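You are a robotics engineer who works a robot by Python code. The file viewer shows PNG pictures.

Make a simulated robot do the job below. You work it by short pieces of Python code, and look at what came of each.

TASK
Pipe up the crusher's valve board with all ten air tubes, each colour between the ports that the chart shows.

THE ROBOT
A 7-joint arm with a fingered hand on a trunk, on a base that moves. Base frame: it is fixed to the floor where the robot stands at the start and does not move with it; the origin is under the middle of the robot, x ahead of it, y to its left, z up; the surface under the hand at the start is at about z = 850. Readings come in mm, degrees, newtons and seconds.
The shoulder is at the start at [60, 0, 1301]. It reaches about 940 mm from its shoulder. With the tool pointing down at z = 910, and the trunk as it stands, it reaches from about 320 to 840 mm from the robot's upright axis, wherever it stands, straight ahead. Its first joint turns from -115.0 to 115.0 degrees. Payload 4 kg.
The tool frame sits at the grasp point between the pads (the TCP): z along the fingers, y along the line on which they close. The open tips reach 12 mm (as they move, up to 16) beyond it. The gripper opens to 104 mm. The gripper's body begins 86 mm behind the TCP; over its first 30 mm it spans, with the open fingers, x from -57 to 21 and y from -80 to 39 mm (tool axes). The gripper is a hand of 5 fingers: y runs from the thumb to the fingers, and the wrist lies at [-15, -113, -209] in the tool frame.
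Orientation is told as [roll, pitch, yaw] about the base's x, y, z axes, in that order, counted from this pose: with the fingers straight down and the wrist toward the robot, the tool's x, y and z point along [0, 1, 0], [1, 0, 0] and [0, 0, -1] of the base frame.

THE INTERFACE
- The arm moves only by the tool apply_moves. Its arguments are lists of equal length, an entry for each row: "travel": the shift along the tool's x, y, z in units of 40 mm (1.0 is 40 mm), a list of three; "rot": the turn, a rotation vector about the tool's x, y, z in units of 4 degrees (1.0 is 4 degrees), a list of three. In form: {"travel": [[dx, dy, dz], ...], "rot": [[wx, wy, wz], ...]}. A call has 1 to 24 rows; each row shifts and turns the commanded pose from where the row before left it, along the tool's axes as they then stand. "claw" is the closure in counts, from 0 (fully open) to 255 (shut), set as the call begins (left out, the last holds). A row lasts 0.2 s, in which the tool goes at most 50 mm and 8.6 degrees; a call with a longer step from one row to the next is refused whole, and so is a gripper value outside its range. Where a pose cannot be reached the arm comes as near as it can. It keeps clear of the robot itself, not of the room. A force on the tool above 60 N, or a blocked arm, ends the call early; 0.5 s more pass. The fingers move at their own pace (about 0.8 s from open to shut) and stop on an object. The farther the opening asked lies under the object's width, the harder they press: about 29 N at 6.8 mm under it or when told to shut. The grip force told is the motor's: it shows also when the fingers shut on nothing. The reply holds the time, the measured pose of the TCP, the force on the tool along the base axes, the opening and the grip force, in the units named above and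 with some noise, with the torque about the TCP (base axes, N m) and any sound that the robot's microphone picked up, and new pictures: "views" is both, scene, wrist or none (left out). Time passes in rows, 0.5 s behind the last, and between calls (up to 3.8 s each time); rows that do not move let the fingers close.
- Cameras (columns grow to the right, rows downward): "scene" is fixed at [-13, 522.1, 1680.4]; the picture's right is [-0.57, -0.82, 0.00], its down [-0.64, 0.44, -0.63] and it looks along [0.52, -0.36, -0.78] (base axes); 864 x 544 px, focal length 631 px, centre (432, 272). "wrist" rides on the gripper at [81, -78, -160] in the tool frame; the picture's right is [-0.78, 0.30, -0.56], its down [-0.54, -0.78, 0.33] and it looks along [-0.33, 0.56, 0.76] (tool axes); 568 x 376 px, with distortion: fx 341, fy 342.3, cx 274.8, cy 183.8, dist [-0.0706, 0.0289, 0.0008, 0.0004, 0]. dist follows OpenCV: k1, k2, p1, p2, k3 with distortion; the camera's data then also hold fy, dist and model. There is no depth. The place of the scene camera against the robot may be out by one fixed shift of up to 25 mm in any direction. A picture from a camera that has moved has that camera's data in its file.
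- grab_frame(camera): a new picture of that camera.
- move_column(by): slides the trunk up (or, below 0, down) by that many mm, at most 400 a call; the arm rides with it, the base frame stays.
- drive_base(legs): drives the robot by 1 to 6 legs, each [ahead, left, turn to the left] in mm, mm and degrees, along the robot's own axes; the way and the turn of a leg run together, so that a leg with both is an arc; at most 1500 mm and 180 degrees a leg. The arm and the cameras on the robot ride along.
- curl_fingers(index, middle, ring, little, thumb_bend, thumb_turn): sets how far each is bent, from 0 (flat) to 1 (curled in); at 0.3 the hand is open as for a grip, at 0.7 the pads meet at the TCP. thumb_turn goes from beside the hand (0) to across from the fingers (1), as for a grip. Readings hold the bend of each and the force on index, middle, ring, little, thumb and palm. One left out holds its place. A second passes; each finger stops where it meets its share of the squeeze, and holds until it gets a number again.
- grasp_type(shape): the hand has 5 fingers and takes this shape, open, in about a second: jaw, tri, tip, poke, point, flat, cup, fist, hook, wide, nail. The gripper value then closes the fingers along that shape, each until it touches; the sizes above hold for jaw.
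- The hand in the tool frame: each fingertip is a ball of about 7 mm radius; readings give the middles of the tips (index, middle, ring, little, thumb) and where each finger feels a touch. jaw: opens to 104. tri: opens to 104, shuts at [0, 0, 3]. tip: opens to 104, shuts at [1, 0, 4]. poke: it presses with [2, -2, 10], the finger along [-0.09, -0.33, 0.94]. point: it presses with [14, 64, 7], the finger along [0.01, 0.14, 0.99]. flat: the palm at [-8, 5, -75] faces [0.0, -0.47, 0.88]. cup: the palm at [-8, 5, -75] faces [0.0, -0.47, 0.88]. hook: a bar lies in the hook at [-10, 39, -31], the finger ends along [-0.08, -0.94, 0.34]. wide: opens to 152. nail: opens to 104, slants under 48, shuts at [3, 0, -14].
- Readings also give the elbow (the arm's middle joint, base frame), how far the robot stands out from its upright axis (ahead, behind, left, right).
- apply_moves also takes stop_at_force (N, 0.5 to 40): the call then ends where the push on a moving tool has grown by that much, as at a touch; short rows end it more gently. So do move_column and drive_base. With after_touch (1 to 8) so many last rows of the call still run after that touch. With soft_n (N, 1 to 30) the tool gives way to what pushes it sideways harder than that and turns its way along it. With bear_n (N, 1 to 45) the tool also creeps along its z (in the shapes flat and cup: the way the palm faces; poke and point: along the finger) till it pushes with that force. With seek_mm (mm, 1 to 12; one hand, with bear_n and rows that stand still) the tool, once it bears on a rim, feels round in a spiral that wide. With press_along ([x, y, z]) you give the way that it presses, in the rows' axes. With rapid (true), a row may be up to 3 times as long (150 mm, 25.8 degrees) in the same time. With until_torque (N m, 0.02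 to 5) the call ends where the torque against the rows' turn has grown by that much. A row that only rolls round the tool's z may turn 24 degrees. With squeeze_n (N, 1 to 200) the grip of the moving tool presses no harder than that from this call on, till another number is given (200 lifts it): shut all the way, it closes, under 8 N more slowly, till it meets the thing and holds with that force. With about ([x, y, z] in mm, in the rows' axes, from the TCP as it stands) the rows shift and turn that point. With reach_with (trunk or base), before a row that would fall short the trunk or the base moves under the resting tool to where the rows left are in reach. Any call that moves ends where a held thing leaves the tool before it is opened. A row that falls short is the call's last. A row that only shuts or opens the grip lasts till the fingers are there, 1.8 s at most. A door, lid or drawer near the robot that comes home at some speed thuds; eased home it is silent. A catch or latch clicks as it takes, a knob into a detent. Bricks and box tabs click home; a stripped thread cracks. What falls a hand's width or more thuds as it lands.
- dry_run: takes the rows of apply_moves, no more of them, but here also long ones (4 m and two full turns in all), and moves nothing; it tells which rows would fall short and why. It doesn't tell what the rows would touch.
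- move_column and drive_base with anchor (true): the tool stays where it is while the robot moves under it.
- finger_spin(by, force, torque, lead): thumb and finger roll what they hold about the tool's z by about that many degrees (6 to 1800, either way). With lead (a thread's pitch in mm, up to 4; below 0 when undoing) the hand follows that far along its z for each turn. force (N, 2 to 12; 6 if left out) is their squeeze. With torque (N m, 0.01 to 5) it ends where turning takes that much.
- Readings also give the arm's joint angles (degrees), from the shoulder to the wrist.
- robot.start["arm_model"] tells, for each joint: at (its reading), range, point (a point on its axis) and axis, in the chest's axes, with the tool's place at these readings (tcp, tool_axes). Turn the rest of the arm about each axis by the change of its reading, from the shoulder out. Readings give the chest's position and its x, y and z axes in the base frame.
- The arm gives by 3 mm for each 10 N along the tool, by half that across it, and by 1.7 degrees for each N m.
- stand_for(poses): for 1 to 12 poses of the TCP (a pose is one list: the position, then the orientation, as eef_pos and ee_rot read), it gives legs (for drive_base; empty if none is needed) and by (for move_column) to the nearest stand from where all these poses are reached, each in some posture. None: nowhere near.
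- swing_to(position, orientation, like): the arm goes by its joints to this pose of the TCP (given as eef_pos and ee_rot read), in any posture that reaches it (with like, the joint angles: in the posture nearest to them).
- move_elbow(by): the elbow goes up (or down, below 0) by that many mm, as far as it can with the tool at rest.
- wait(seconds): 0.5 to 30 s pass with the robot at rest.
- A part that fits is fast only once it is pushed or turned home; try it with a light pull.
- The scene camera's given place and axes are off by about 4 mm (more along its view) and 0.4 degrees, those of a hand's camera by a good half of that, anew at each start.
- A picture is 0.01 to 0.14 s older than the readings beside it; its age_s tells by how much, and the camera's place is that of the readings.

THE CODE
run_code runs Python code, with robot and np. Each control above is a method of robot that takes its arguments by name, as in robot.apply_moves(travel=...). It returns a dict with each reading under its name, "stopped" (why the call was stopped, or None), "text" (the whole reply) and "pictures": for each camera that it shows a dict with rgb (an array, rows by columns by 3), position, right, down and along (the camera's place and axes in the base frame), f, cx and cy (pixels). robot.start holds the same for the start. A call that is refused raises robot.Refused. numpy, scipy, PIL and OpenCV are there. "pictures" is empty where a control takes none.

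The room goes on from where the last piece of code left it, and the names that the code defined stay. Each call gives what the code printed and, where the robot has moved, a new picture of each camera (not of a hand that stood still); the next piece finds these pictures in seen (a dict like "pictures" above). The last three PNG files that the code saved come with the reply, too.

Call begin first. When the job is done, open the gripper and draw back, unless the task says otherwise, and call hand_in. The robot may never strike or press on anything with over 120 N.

Request:
begin()

```text
The code runs in /workdir/runs/start0.
clock: 0.0
eef_pos: [415.1, -216.1, 1160.4]
ee_rot: [0.0, 0.0, 0.0]
contact_force: [-0.5, 0.3, -0.9]
wrist_torque: [-0.03, 0.01, 0.01]
gripper_width: 103.8
gripper_force: 0.1
shape: jaw
bend: [0.3, 0.3, 0.3, 0.3, 0.3, 0.97]
finger forces: [0.1, 0.0, 0.0, 0.1, 0.0, 0.0]
fingertips: [[6.2, 57.5, 2.4], [-11.4, 59.6, 4.1], [-28.8, 59.3, 0.2], [-43.1, 57.3, -18.6], [0.1, -58.5, 1.9]]
joint angles: [15.8, 20.0, -31.6, 121.8, -104.6, -35.9, 74.1]
elbow: [178.0, -35.4, 1628.8]
trunk travel left (down, up): [-881.0, 109.0]
robot x, y, heading: [-2.1, -0.3, 0.2]
stands out: [492.0, 276.0, 276.0, 285.0]
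chest position: [1.2, -0.4, 1301.4]
chest axes: [[1.0, 0.0, -0.0009], [0.0, 1.0, 0.0], [0.0009, 0.0, 1.0]]
at 0 s; pictures: scene, wrist
```

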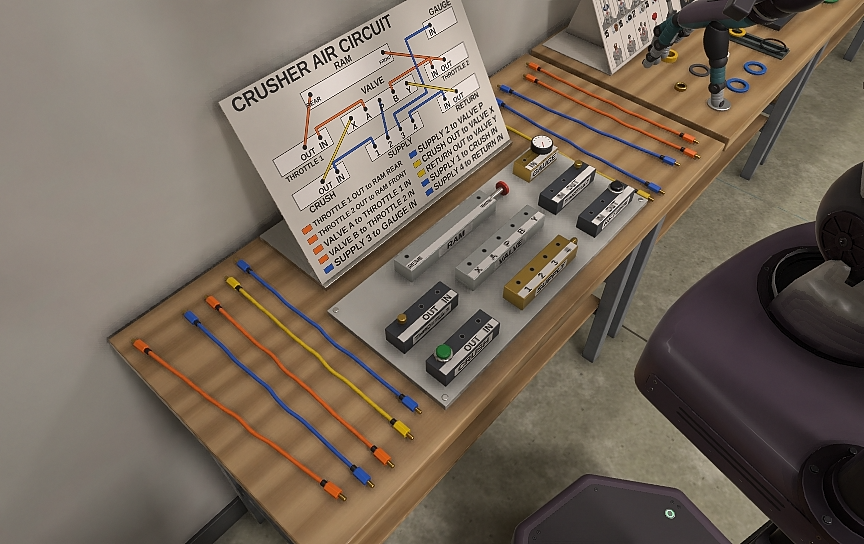

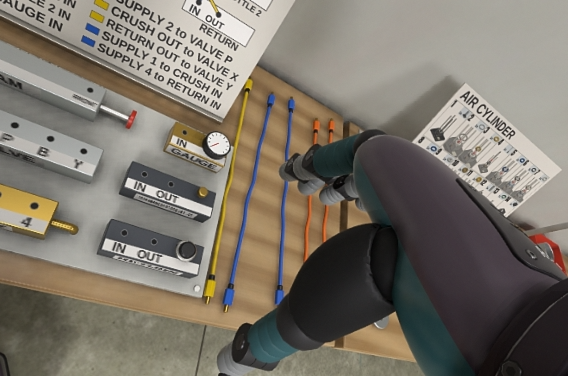

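```python
import cv2, json
from PIL import Image
S=robot.start
print({k:(v if k not in('pictures','text') else '') for k,v in S.items()})
for k,p in S['pictures'].items():
    print(k,{a:b for a,b in p.items() if a!='rgb'})
im=S['pictures']['scene']['rgb']
Image.fromarray(im[0:300,200:540]).resize((1360,1200),Image.LANCZOS).save('a.png')
Image.fromarray(im[120:420,310:680]).resize((1480,1200),Image.LANCZOS).save('b.png')
Image.fromarray(im[230:520,100:440]).resize((1360,1160),Image.LANCZOS).save('c.png')
import time
```

```text
{'stopped': None, 'text': '', 'clock': 0.0, 'eef_pos': [415.1, -216.1, 1160.4], 'ee_rot': [0.0, 0.0, 0.0], 'contact_force': [-0.5, 0.3, -0.9], 'wrist_torque': [-0.03, 0.01, 0.01], 'gripper_width': 103.8, 'gripper_force': 0.1, 'shape': 'jaw', 'bend': [0.3, 0.3, 0.3, 0.3, 0.3, 0.97], 'finger forces': [0.1, 0.0, 0.0, 0.1, 0.0, 0.0], 'fingertips': [[6.2, 57.5, 2.4], [-11.4, 59.6, 4.1], [-28.8, 59.3, 0.2], [-43.1, 57.3, -18.6], [0.1, -58.5, 1.9]], 'joint angles': [15.8, 20.0, -31.6, 121.8, -104.6, -35.9, 74.1], 'elbow': [178.0, -35.4, 1628.8], 'trunk travel left (down, up)': [-881.0, 109.0], 'robot x, y, heading': [-2.1, -0.3, 0.2], 'stands out': [492.0, 276.0, 276.0, 285.0], 'chest position': [1.2, -0.4, 1301.4], 'chest axes': [[1.0, 0.0, -0.0009], [0.0, 1.0, 0.0], [0.0009, 0.0, 1.0]], 'pictures': '', 'arm_model': {'at': [15.83, 20.03, -31.58, 121.79, -104.57, -35.92, 74.14], 'range': [[-112.0, 112.0], [-18.0, 155.0], [-147.0, 147.0], [2.0, 152.0], [-164.0, 164.0], [-115.0, 115.0], [-172.0, 172.0]], 'point': [[58.9, 0.0, -99.8], [58.8, 0.0, 0.2], [93.3, -9.8, 98.8], [173.8, -32.7, 329.1], [214.2, -96.0, 245.9], [299.9, -230.3, 69.2], [342.0, -230.4, 13.3]], 'axis': [[0.0009, 0.0, -1.0], [0.2727, 0.9621, 0.0003], [0.3287, -0.0934, 0.9398], [0.7059, 0.6854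, -0.1787], [0.3602, -0.5646, -0.7427], [-0.7679, 0.2727, -0.5797], [0.6025, -0.0003, -0.7981]], 'slides': [False, False, False, False, False, False, False], 'tcp': [413.5, -215.4, -140.0], 'tool_axes': [[-0.0003, 1.0, -0.0006], [1.0, 0.0003, 0.0008], [0.0008, -0.0006, -1.0]]}}
scene {'position': array([ -13. ,  522.1, 1680.4]), 'right': array([-0.5717, -0.8204,  0.    ]), 'down': array([-0.6372,  0.444 , -0.63  ]), 'along': array([ 0.5169, -0.3602, -0.7766]), 'f': 631.1, 'cx': 432.0, 'cy': 272.0, 'age_s': 0.033}
wrist {'position': array([ 337.7, -135.8, 1318.5]), 'right': array([ 0.2975, -0.7756,  0.5567]), 'down': array([-0.7772, -0.5354, -0.3305]), 'along': array([ 0.5544, -0.3344, -0.7621]), 'f': 341.0, 'cx': 274.8, 'cy': 183.8, 'fy': 342.3, 'dist': array([-0.0706,  0.0289,  0.0008,  0.0004,  0.    ]), 'model': 'radial', 'age_s': 0.029}
at 0 s; pictures: a.png, b.png, c.png
```

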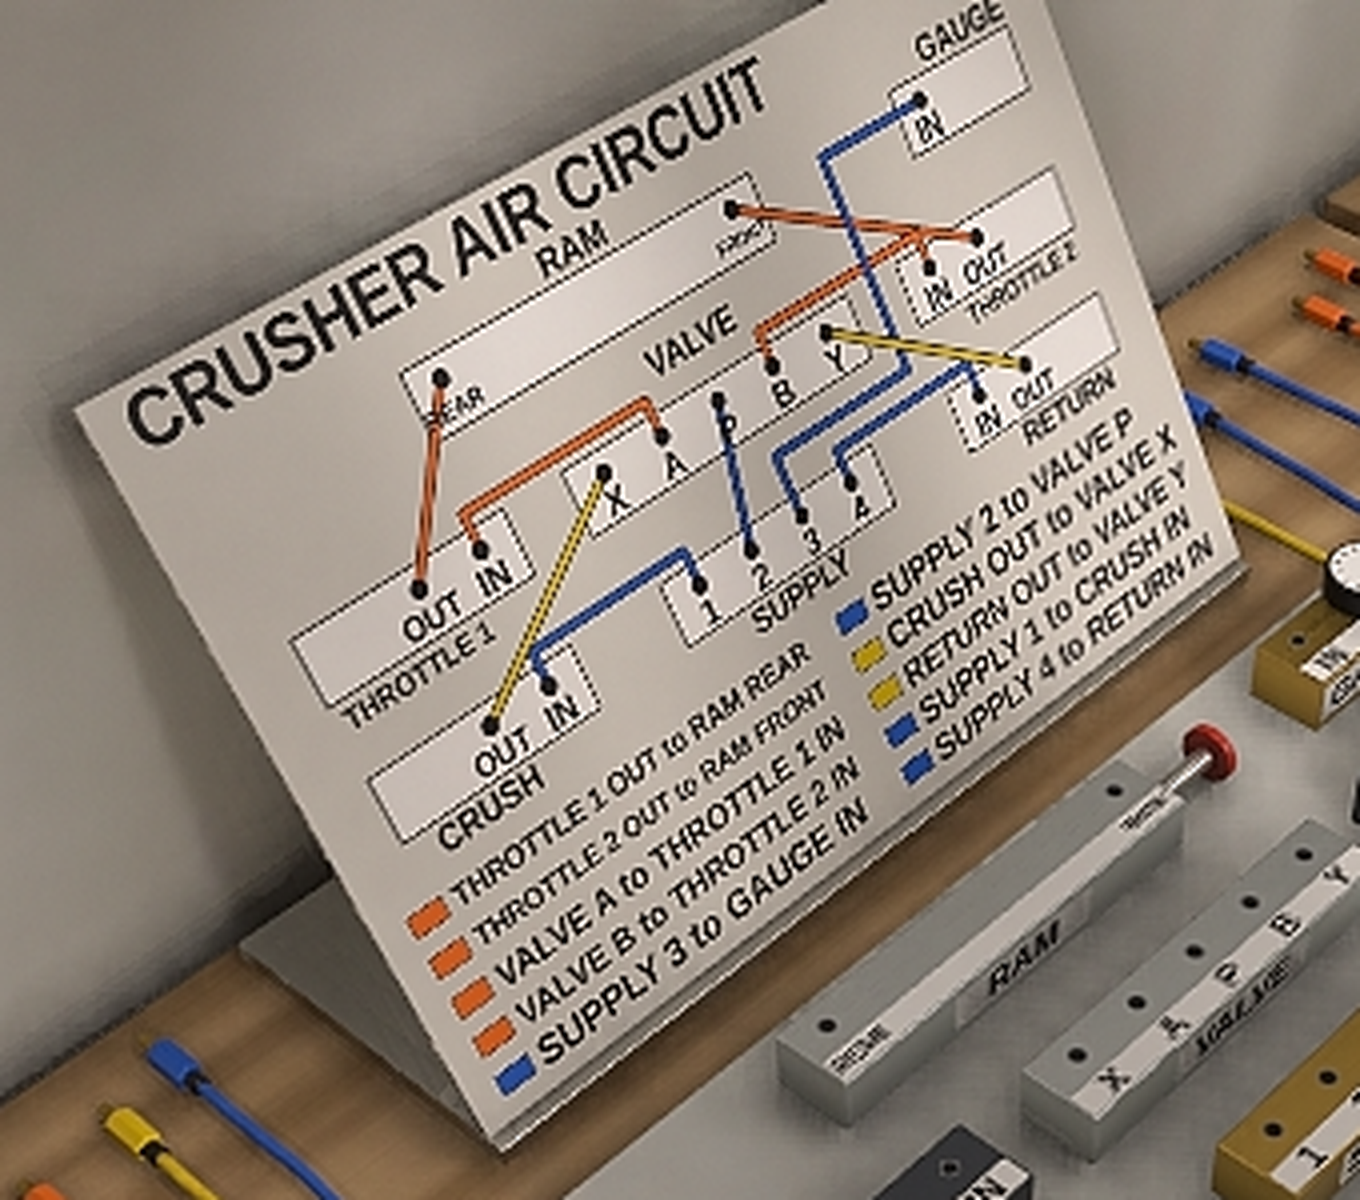

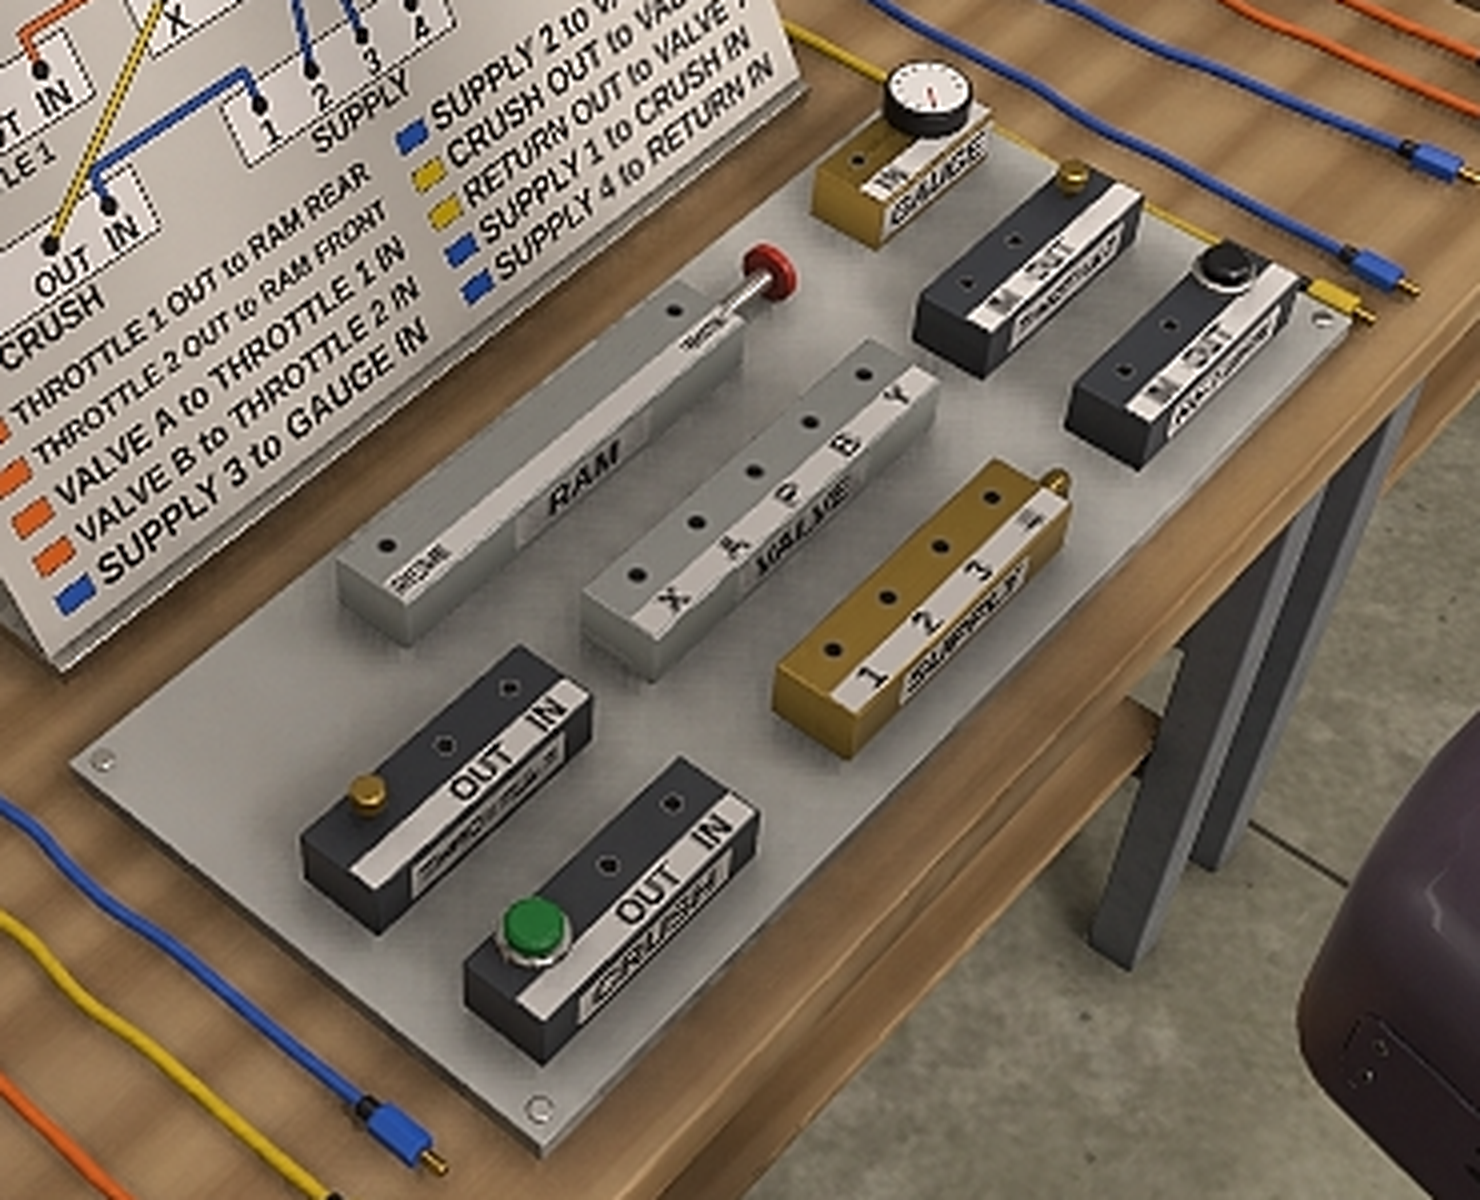

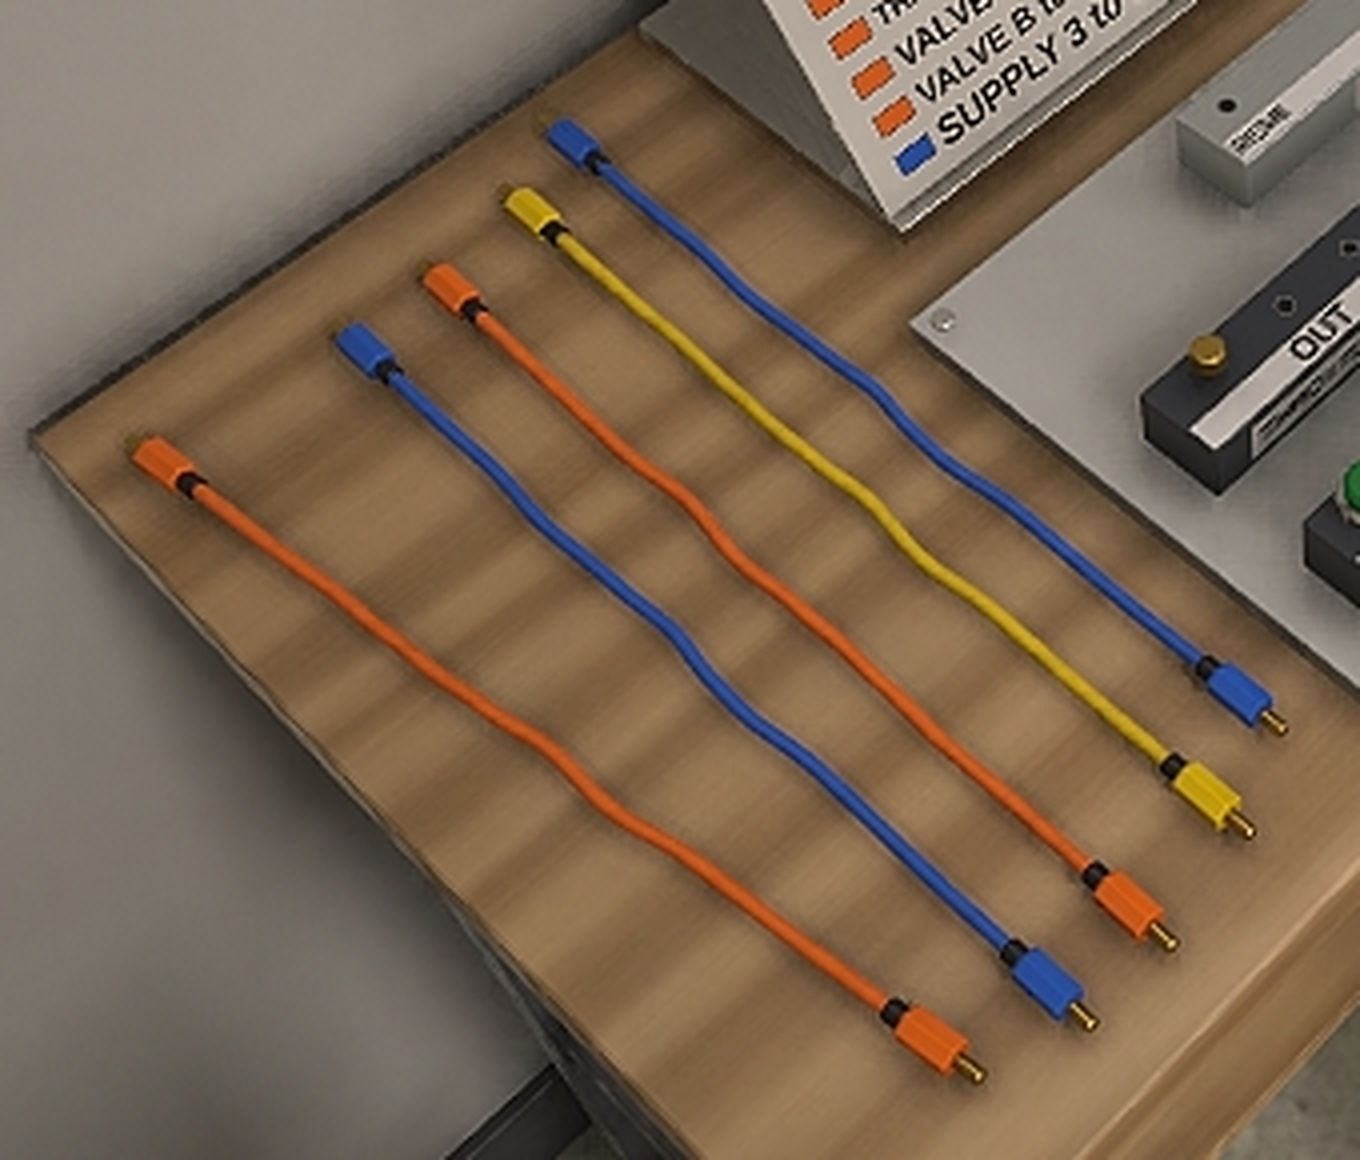

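```python
lib = r'''
import numpy as np, cv2, json, pickle
from PIL import Image, ImageDraw
from scipy.spatial.transform import Rotation as Rot
np.set_printoptions(precision=2, suppress=True, linewidth=160)
R0=np.array([[0,1,0],[1,0,0],[0,0,-1.]]).T
def Rof(rpy): return Rot.from_euler('xyz',rpy,degrees=True).as_matrix()@R0
def rpyof(R): return Rot.from_matrix(R@R0.T).as_euler('xyz',degrees=True)
def unit(v): v=np.array(v,float); return v/np.linalg.norm(v)
def camR(c): return np.array([c['right'],c['down'],c['along']],float)
def Kof(c): return np.array([[c['f'],0,c['cx']],[0,c.get('fy',c['f']),c['cy']],[0,0,1.]])
def ray(c,u,v):
    d=c.get('dist',None)
    p=cv2.undistortPoints(np.array([[[u,v]]],float),Kof(c),np.zeros(5) if d is None else np.array(d,float))[0,0]
    return unit(camR(c).T@np.array([p[0],p[1],1]))
def onz(c,u,v,z):
    r=ray(c,u,v); o=np.array(c['position'],float); return o+r*(z-o[2])/r[2]
def proj(c,P):
    P=np.atleast_2d(np.array(P,float)); Q=(P-c['position'])@camR(c).T
    d=c.get('dist',None)
    uv,_=cv2.projectPoints(Q.reshape(-1,1,3),np.zeros(3),np.zeros(3),Kof(c),np.zeros(5) if d is None else np.array(d,float))
    uv=uv.reshape(-1,2)
    return uv[0] if len(uv)==1 else uv
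def tri(obs):
    A=np.zeros((3,3));b=np.zeros(3)
    for c,u,v in obs:
        r=ray(c,u,v);M=np.eye(3)-np.outer(r,r);A+=M;b+=M@np.array(c['position'])
    P=np.linalg.solve(A,b)
    return P,[np.round(proj(c,P)-[u,v],1) for c,u,v in obs]
def crop(c,x0,y0,x1,y1,s,name,marks=(),grid=0):
    im=c['rgb'] if isinstance(c,dict) else c
    x0=max(0,int(x0));y0=max(0,int(y0));x1=min(im.shape[1],int(x1));y1=min(im.shape[0],int(y1))
    I=Image.fromarray(im[y0:y1,x0:x1]).resize((int((x1-x0)*s),int((y1-y0)*s)),Image.BICUBIC)
    D=ImageDraw.Draw(I)
    if grid:
        for x in range((x0//grid+1)*grid,x1,grid):
            X=(x-x0+.5)*s; D.line([X,0,X,8],fill=(0,255,0)); D.text((X+2,8),str(x),fill=(0,255,0))
        for y in range((y0//grid+1)*grid,y1,grid):
            Y=(y-y0+.5)*s; D.line([0,Y,8,Y],fill=(0,255,0)); D.text((10,Y-4),str(y),fill=(0,255,0))
    for m in marks:
        X=(m[0]-x0+.5)*s;Y=(m[1]-y0+.5)*s
        D.line([X-5,Y,X+5,Y],fill=(0,255,255));D.line([X,Y-5,X,Y+5],fill=(0,255,255))
    if name: I.save(name)
    return I
'''
open('lib.py','w').write(lib); exec(lib)
sc=S['pictures']['scene']; wr=S['pictures']['wrist']
b=lambda x,y:(310+(x+.5)/4-.5,120+(y+.5)/4-.5)
cc=lambda x,y:(100+(x+.5)/4-.5,230+(y+.5)/4-.5)
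pp={'RAM_R':(387,545),'RAM_F':(675,311),'X':(637,575),'A':(696,522),'P':(754,471),'B':(809,422),'Y':(863,374),'S1':(833,650),'S2':(887,597),'S3':(940,546),'S4':(991,497),'T1O':(445,745),'T1I':(510,688),'CO':(608,865),'CI':(672,803),'G':(857,160),'T2I':(966,283),'T2O':(1014,240),'RI':(1124,371),'RO':(1169,325)}
for k,v in pp.items(): print(k,onz(sc,*b(*v),885))
for t in [((130,438),(985,1080)),((335,328),(1097,1027)),((420,263),(1178,947)),((500,185),(1253,835)),((540,115),(1285,732))]:
    print([onz(sc,*cc(*q),857) for q in t])
print('board',[onz(sc,*b(*q),855) for q in [(70,765),(545,1150),(1355,320)]])
print('chart',[onz(sc,*b(*q),852) for q in [(60,670),(805,92)]])
print('table',[onz(sc,*q,850) for q in [(108,340),(292,540),(725,140),(530,52)]])
crop(wr,0,0,568,376,2.5,'a.png',grid=20)
crop(sc,480,40,720,220,6,'b.png',grid=20)
```

```text
RAM_R [568.93 168.35 885.  ]
RAM_F [610.35 -13.74 885.  ]
X [496.77  93.11 885.  ]
A [505.72  55.56 885.  ]
P [514.34  17.74 885.  ]
B [523.08 -19.58 885.  ]
Y [531.9  -57.42 885.  ]
S1 [420.62  52.26 885.  ]
S2 [429.22  16.59 885.  ]
S3 [437.53 -19.26 885.  ]
S4 [445.76 -54.87 885.  ]
T1O [470.64 206.16 885.  ]
T1I [478.95 169.4  885.  ]
CO [389.8  187.26 885.  ]
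CI [398.47 150.4  885.  ]
G [ 641.99 -146.73  885.  ]
T2I [ 549.29 -132.97  885.  ]
T2O [ 558.09 -170.16  885.  ]
RI [ 467.74 -152.7   885.  ]
RO [ 477.17 -189.28  885.  ]
[array([690.51, 597.11, 857.  ]), array([286.47, 449.84, 857.  ])]
[array([695.35, 512.9 , 857.  ]), array([280.51, 410.87, 857.  ])]
[array([706.79, 472.51, 857.  ]), array([288.11, 374.31, 857.  ])]
[array([726.4 , 429.37, 857.  ]), array([306.9 , 331.43, 857.  ])]
[array([752.62, 399.93, 857.  ]), array([332.7 , 300.48, 857.  ])]
board [array([566.67, 323.17, 855.  ]), array([320.15, 265.67, 855.  ]), array([ 448.67, -289.29,  855.  ])]
chart [array([613.66, 302.39, 852.  ]), array([ 724.08, -186.42,  852.  ])]
table [array([716.38, 629.11, 850.  ]), array([283.75, 530.32, 850.  ]), array([ 482.48, -551.85,  850.  ]), array([ 956.45, -435.61,  850.  ])]
at 0 s; pictures: a.png, b.png
```

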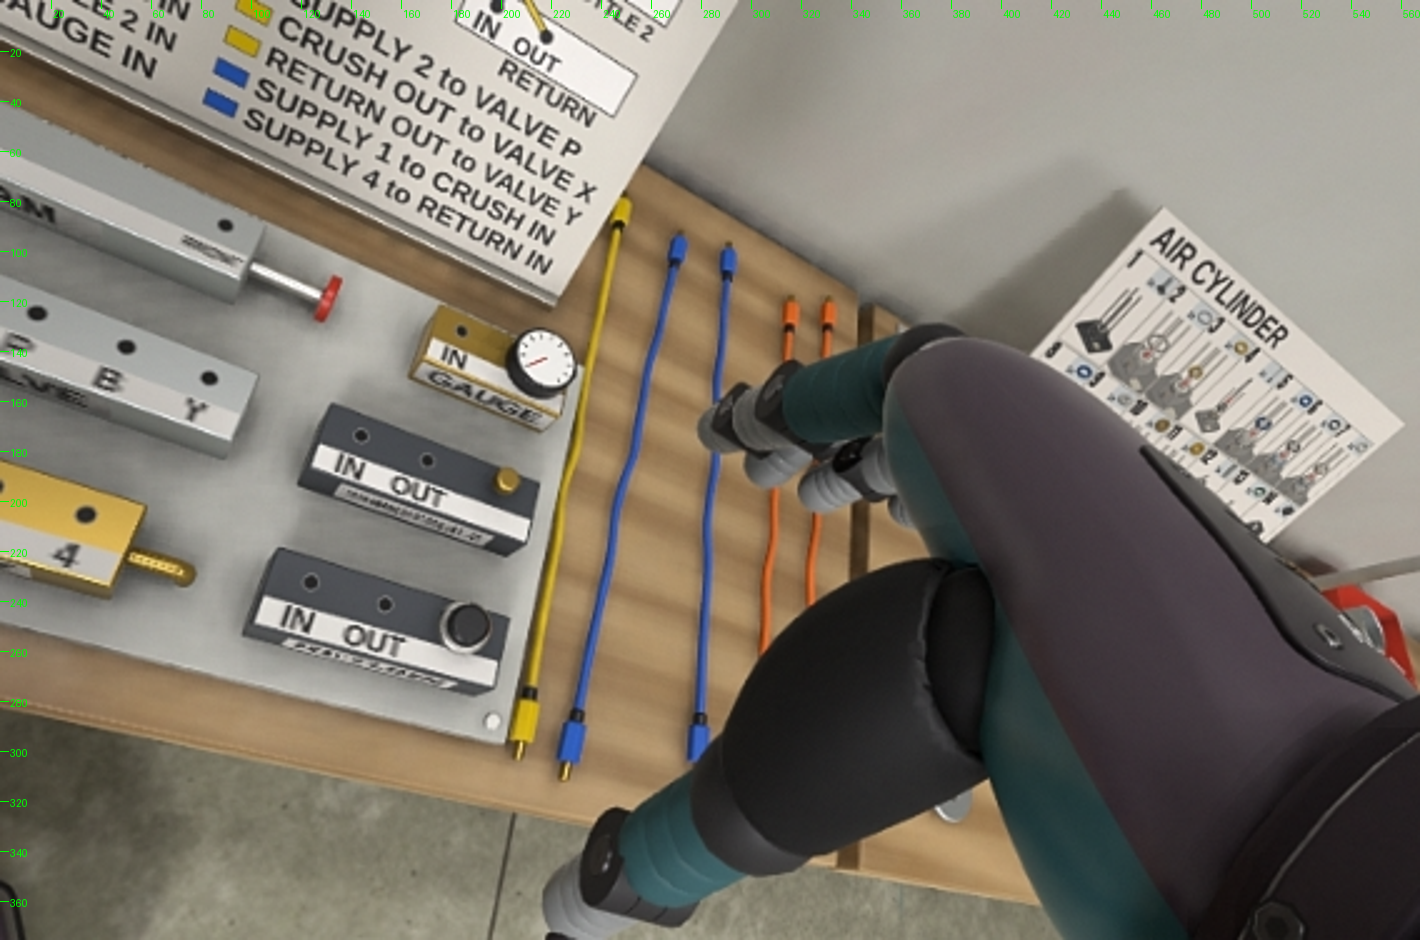

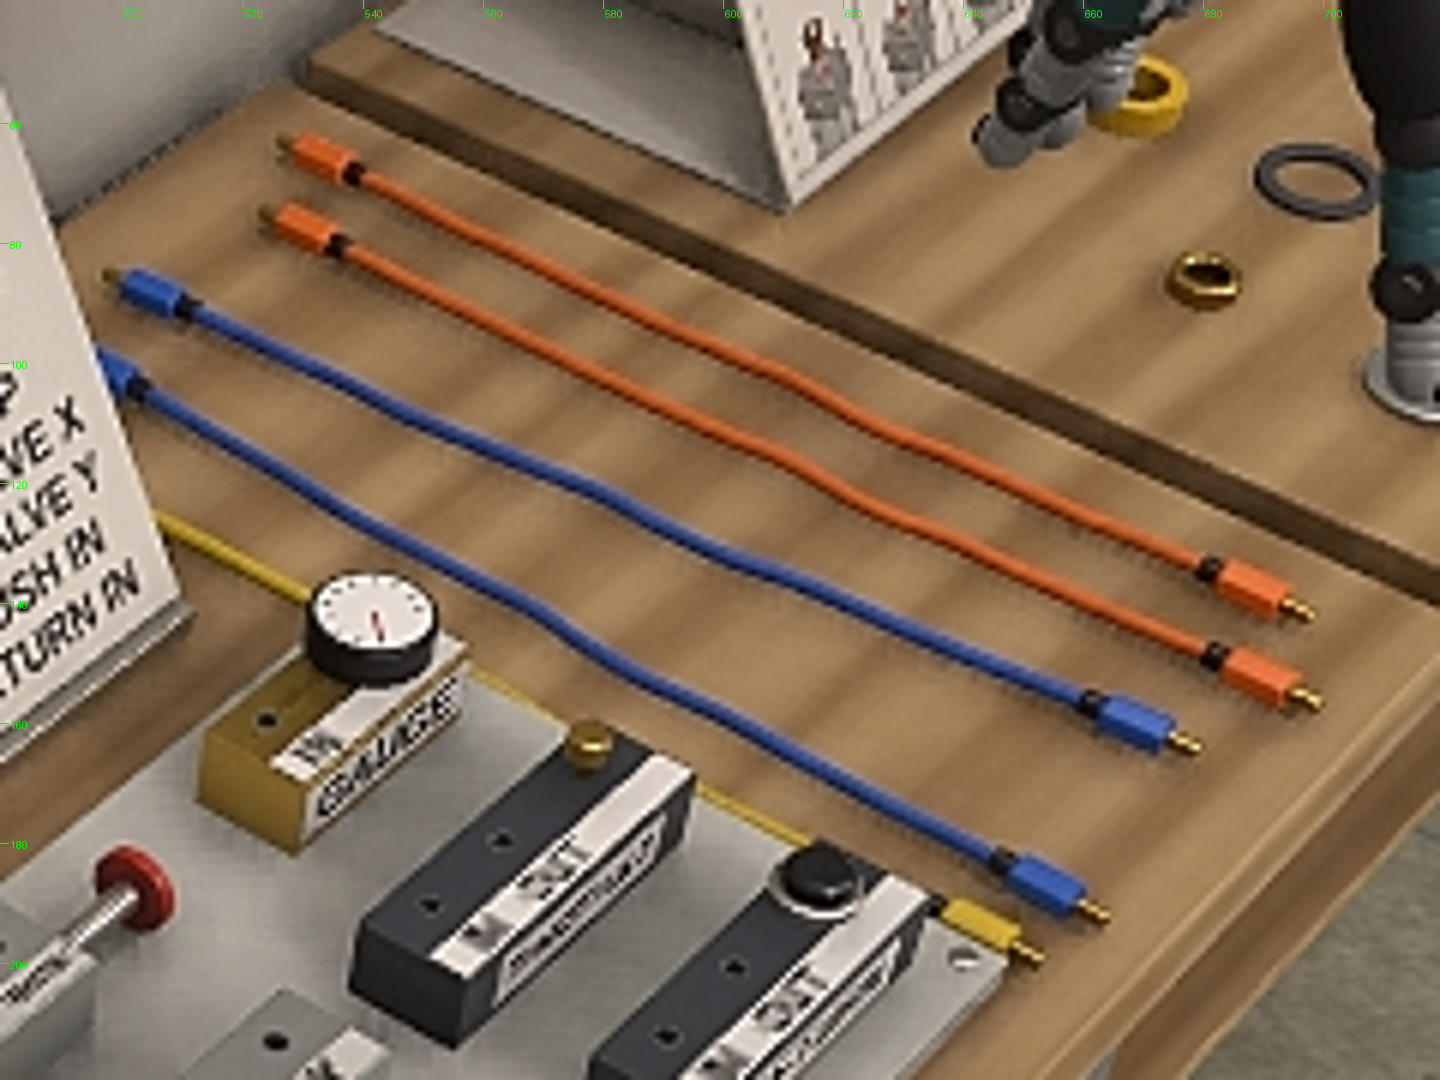

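```python
lib2 = r'''
ST={'r':robot.start}
def upd(r):
    ST['r']=r
    if r.get('stopped'): print('STOPPED:',r['stopped'])
    for ln in r['text'].split('\n'):
        if any(w in ln.lower() for w in ('sound','click','thud','heard','short','slid','left the')): print('NOTE:',ln)
    return r
def pos(): return np.array(ST['r']['eef_pos'],float)
def ori(): return Rof(ST['r']['ee_rot'])
def show():
    r=ST['r']; print('t',r['clock'],'p',r['eef_pos'],'rpy',r['ee_rot'],'F',r['contact_force'],'T',r['wrist_torque'],'w',r['gripper_width'],'gf',r['gripper_force'],'ff',r['finger forces'],'q',r['joint angles'])
def mkrows(wps,step=30,ang=6,p0=None,Rs=None):
    p=pos() if p0 is None else np.array(p0,float); R=ori() if Rs is None else Rs
    T=[];W=[]
    for wp in wps:
        p1=np.array(wp[0],float); R1=R if (len(wp)<2 or wp[1] is None) else wp[1]
        rv=Rot.from_matrix(R.T@R1).as_rotvec()
        n=max(1,int(np.ceil(max(np.linalg.norm(p1-p)/step,np.degrees(np.linalg.norm(rv))/ang))))
        d=(p1-p)/n; dR=Rot.from_rotvec(rv/n).as_matrix()
        for i in range(n):
            T.append((R.T@d/40).tolist()); W.append((np.degrees(rv)/n/4).tolist()); R=R@dR
        p=p1
    return T,W
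def dry(wps,step=100,ang=20,p0=None,Rs=None):
    T,W=mkrows(wps,step,ang,p0,Rs)
    r=robot.dry_run(travel=T[:24],rot=W[:24]); return r
def path(wps,step=30,ang=6,**kw):
    T,W=mkrows(wps,step,ang)
    for i in range(0,len(T),24):
        r=upd(robot.apply_moves(travel=T[i:i+24],rot=W[i:i+24],**kw))
        if r.get('stopped'): break
    return r
def go(p,R=None,step=30,ang=6,**kw): return path([(p,R)],step,ang,**kw)
def rel(d,step=30,**kw): return go(pos()+np.array(d,float),None,step,**kw)
def still(n=1,**kw): return upd(robot.apply_moves(travel=[[0,0,0]]*n,rot=[[0,0,0]]*n,**kw))
def grab(c):
    r=robot.grab_frame(camera=c); return r['pictures'][c]
'''
open('lib2.py','w').write(lib2); exec(lib2)
r=dry([([400,150,1200],Rof([0,0,0]))]); print(r)
r=robot.grab_frame(camera='wrist'); print({k:v for k,v in r.items() if k!='pictures'})
```

```text
{'stopped': None, 'text': 'every row is in reach\nfingertips at the last pose, as now bent (base frame): [[457.0, 157.0, 1197.0], [458.0, 140.0, 1196.0], [458.0, 123.0, 1200.0], [456.0, 108.0, 1219.0], [340.0, 151.0, 1198.0]]', 'every row is in reach': '', 'fingertips at the last pose, as now bent (base frame)': [[457.0, 157.0, 1197.0], [458.0, 140.0, 1196.0], [458.0, 123.0, 1200.0], [456.0, 108.0, 1219.0], [340.0, 151.0, 1198.0]], 'pictures': {}}
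{'stopped': None, 'text': 'taken', 'taken': ''}
at 0 s; pictures: scene, wrist
```

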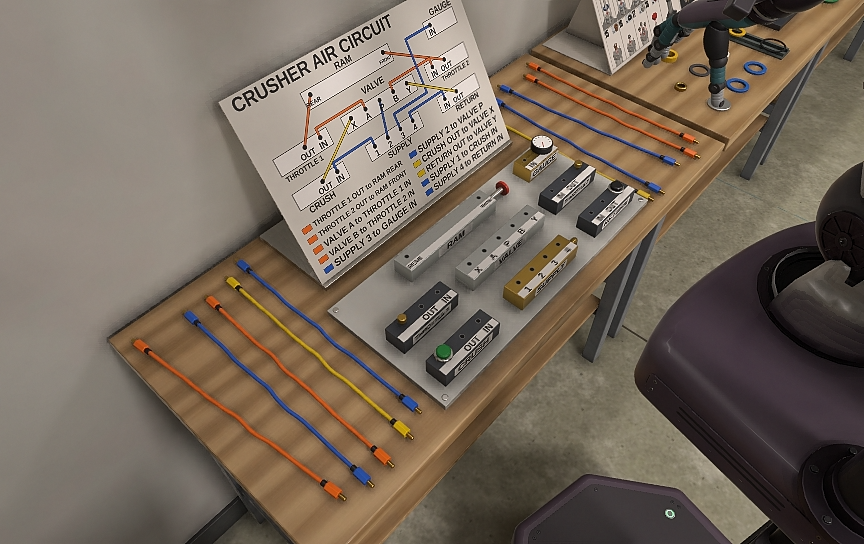

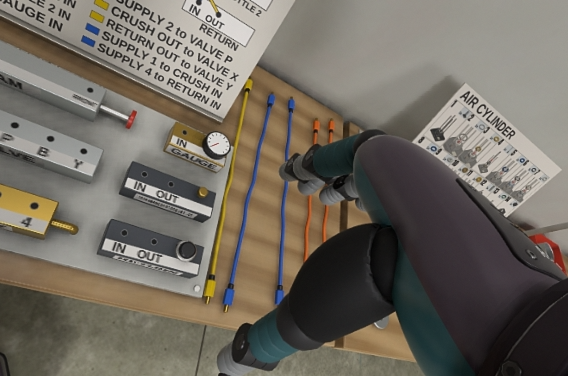

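```python
r=go([380,200,1180],Rof([0,0,0]),views='both'); show()
print(r['text'])
tiles=[]
for sh in ['tip','tri','nail']:
    upd(robot.grasp_type(shape=sh))
    for cl in [0,170,225]:
        r=still(5,claw=cl,views='both')
        print(sh,cl,r['gripper_width'],r['bend'],r['fingertips'])
        c=r['pictures']['scene']; u,v=proj(c,pos()+[0,0,40])
        tiles.append(np.array(crop(c,u-110,v-110,u+110,v+110,2,None).resize((440,440))))
        if cl==225: Image.fromarray(r['pictures']['wrist']['rgb']).save(f'w_{sh}.png')
Image.fromarray(np.vstack([np.hstack(tiles[i*3:i*3+3]) for i in range(3)])).save('a.png')
Image.fromarray(np.hstack([np.array(Image.open(f'w_{s}.png')) for s in ['tip','tri','nail']])).save('b.png')
```

```text
NOTE: out of reach, approached as far as the arm can: row 14 (row 14: the arm would meet the robot's body; short by 30.0 mm and 0.0 degrees)
t 5.7 p [382.4, 172.2, 1180.9] rpy [-0.1, 0.0, 0.0] F [0.0, 0.5, -0.7] T [-0.01, -0.01, -0.01] w 103.8 gf 0.2 ff [0.1, 0.1, 0.0, 0.1, 0.1, 0.1] q [-104.6, 83.7, -107.4, 134.0, -86.7, -66.6, 145.6]
clock: 5.7
eef_pos: [382.4, 172.2, 1180.9]
ee_rot: [-0.1, 0.0, 0.0]
contact_force: [0.0, 0.5, -0.7]
wrist_torque: [-0.01, -0.01, -0.01]
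gripper_width: 103.8
gripper_force: 0.2
shape: jaw
bend: [0.3, 0.3, 0.3, 0.3, 0.3, 0.97]
finger forces: [0.1, 0.1, 0.0, 0.1, 0.1, 0.1]
fingertips: [[6.2, 57.5, 2.4], [-11.4, 59.6, 4.1], [-28.8, 59.3, 0.2], [-43.1, 57.3, -18.6], [0.1, -58.5, 1.9]]
joint angles: [-104.6, 83.7, -107.4, 134.0, -86.7, -66.6, 145.6]
elbow: [-30.6, 336.0, 1341.8]
out of reach, approached as far as the arm can: row 14 (row 14: the arm would meet the robot's body; short by 30.0 mm and 0.0 degrees)
joints allow a turn about the tool's z of: [0.0, -290.0]
trunk travel left (down, up): [-881.0, 109.0]
robot x, y, heading: [-2.1, -0.3, 0.2]
stands out: [457.0, 276.0, 415.0, 276.0]
chest position: [-0.6, 3.1, 1302.7]
chest axes: [[1.0, 0.0, -0.0003], [0.0, 1.0, -0.002], [0.0003, 0.002, 1.0]]
tip 0 97.8 [0.31, 0.93, 0.95, 0.96, 0.3, 0.97] [[-0.2, 57.7, 2.3], [-7.9, -3.1, -46.9], [-24.9, -7.5, -55.3], [-35.6, -7.7, -61.5], [0.0, -59.3, 2.0]]
tip 170 34.6 [0.57, 0.93, 0.95, 0.96, 0.57, 1.0] [[-0.3, 23.9, 3.7], [-8.6, -4.3, -46.6], [-24.9, -7.5, -55.3], [-35.6, -7.7, -61.5], [0.0, -24.8, 2.9]]
tip 225 11.2 [0.65, 0.93, 0.95, 0.96, 0.65, 1.0] [[1.5, 12.7, 3.9], [-8.1, -4.4, -47.1], [-25.0, -7.1, -55.6], [-37.9, -7.9, -62.5], [0.5, -14.2, 2.4]]
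tri 0 97.8 [0.33, 0.3, 0.95, 0.96, 0.33, 0.97] [[8.0, 54.0, 4.2], [-9.5, 58.4, 3.9], [-25.0, -7.1, -55.6], [-37.9, -7.9, -62.5], [0.4, -58.3, 1.8]]
tri 170 35.1 [0.57, 0.57, 0.95, 0.96, 0.58, 1.0] [[8.1, 23.7, 3.9], [-9.0, 23.5, 2.8], [-25.0, -7.1, -55.6], [-36.1, -7.8, -62.7], [-0.9, -24.7, 3.3]]
tri 225 12.4 [0.65, 0.66, 0.95, 0.96, 0.65, 1.0] [[9.8, 12.5, 4.2], [-8.9, 13.3, 4.2], [-25.2, -7.2, -54.4], [-36.1, -7.8, -62.7], [-0.8, -13.8, 3.8]]
nail 0 98.3 [0.3, 0.93, 0.95, 0.96, 0.34, 0.97] [[0.6, 58.9, 2.2], [-8.7, -4.1, -47.4], [-25.2, -7.2, -54.4], [-36.1, -7.8, -62.7], [-0.6, -60.5, 0.6]]
nail 170 34.5 [0.67, 0.93, 0.95, 0.96, 0.48, 1.0] [[1.0, 25.4, -14.2], [-8.7, -4.1, -47.4], [-25.2, -7.2, -54.4], [-36.1, -7.8, -62.7], [2.0, -25.1, -15.2]]
nail 225 13.2 [0.73, 0.93, 0.95, 0.96, 0.5, 1.0] [[2.9, 13.9, -14.4], [-8.7, -4.1, -47.4], [-25.2, -7.2, -54.4], [-36.1, -7.8, -62.7], [3.2, -13.9, -15.5]]
at 26 s; pictures: scene, wrist, w_nail.png, a.png, b.png
```

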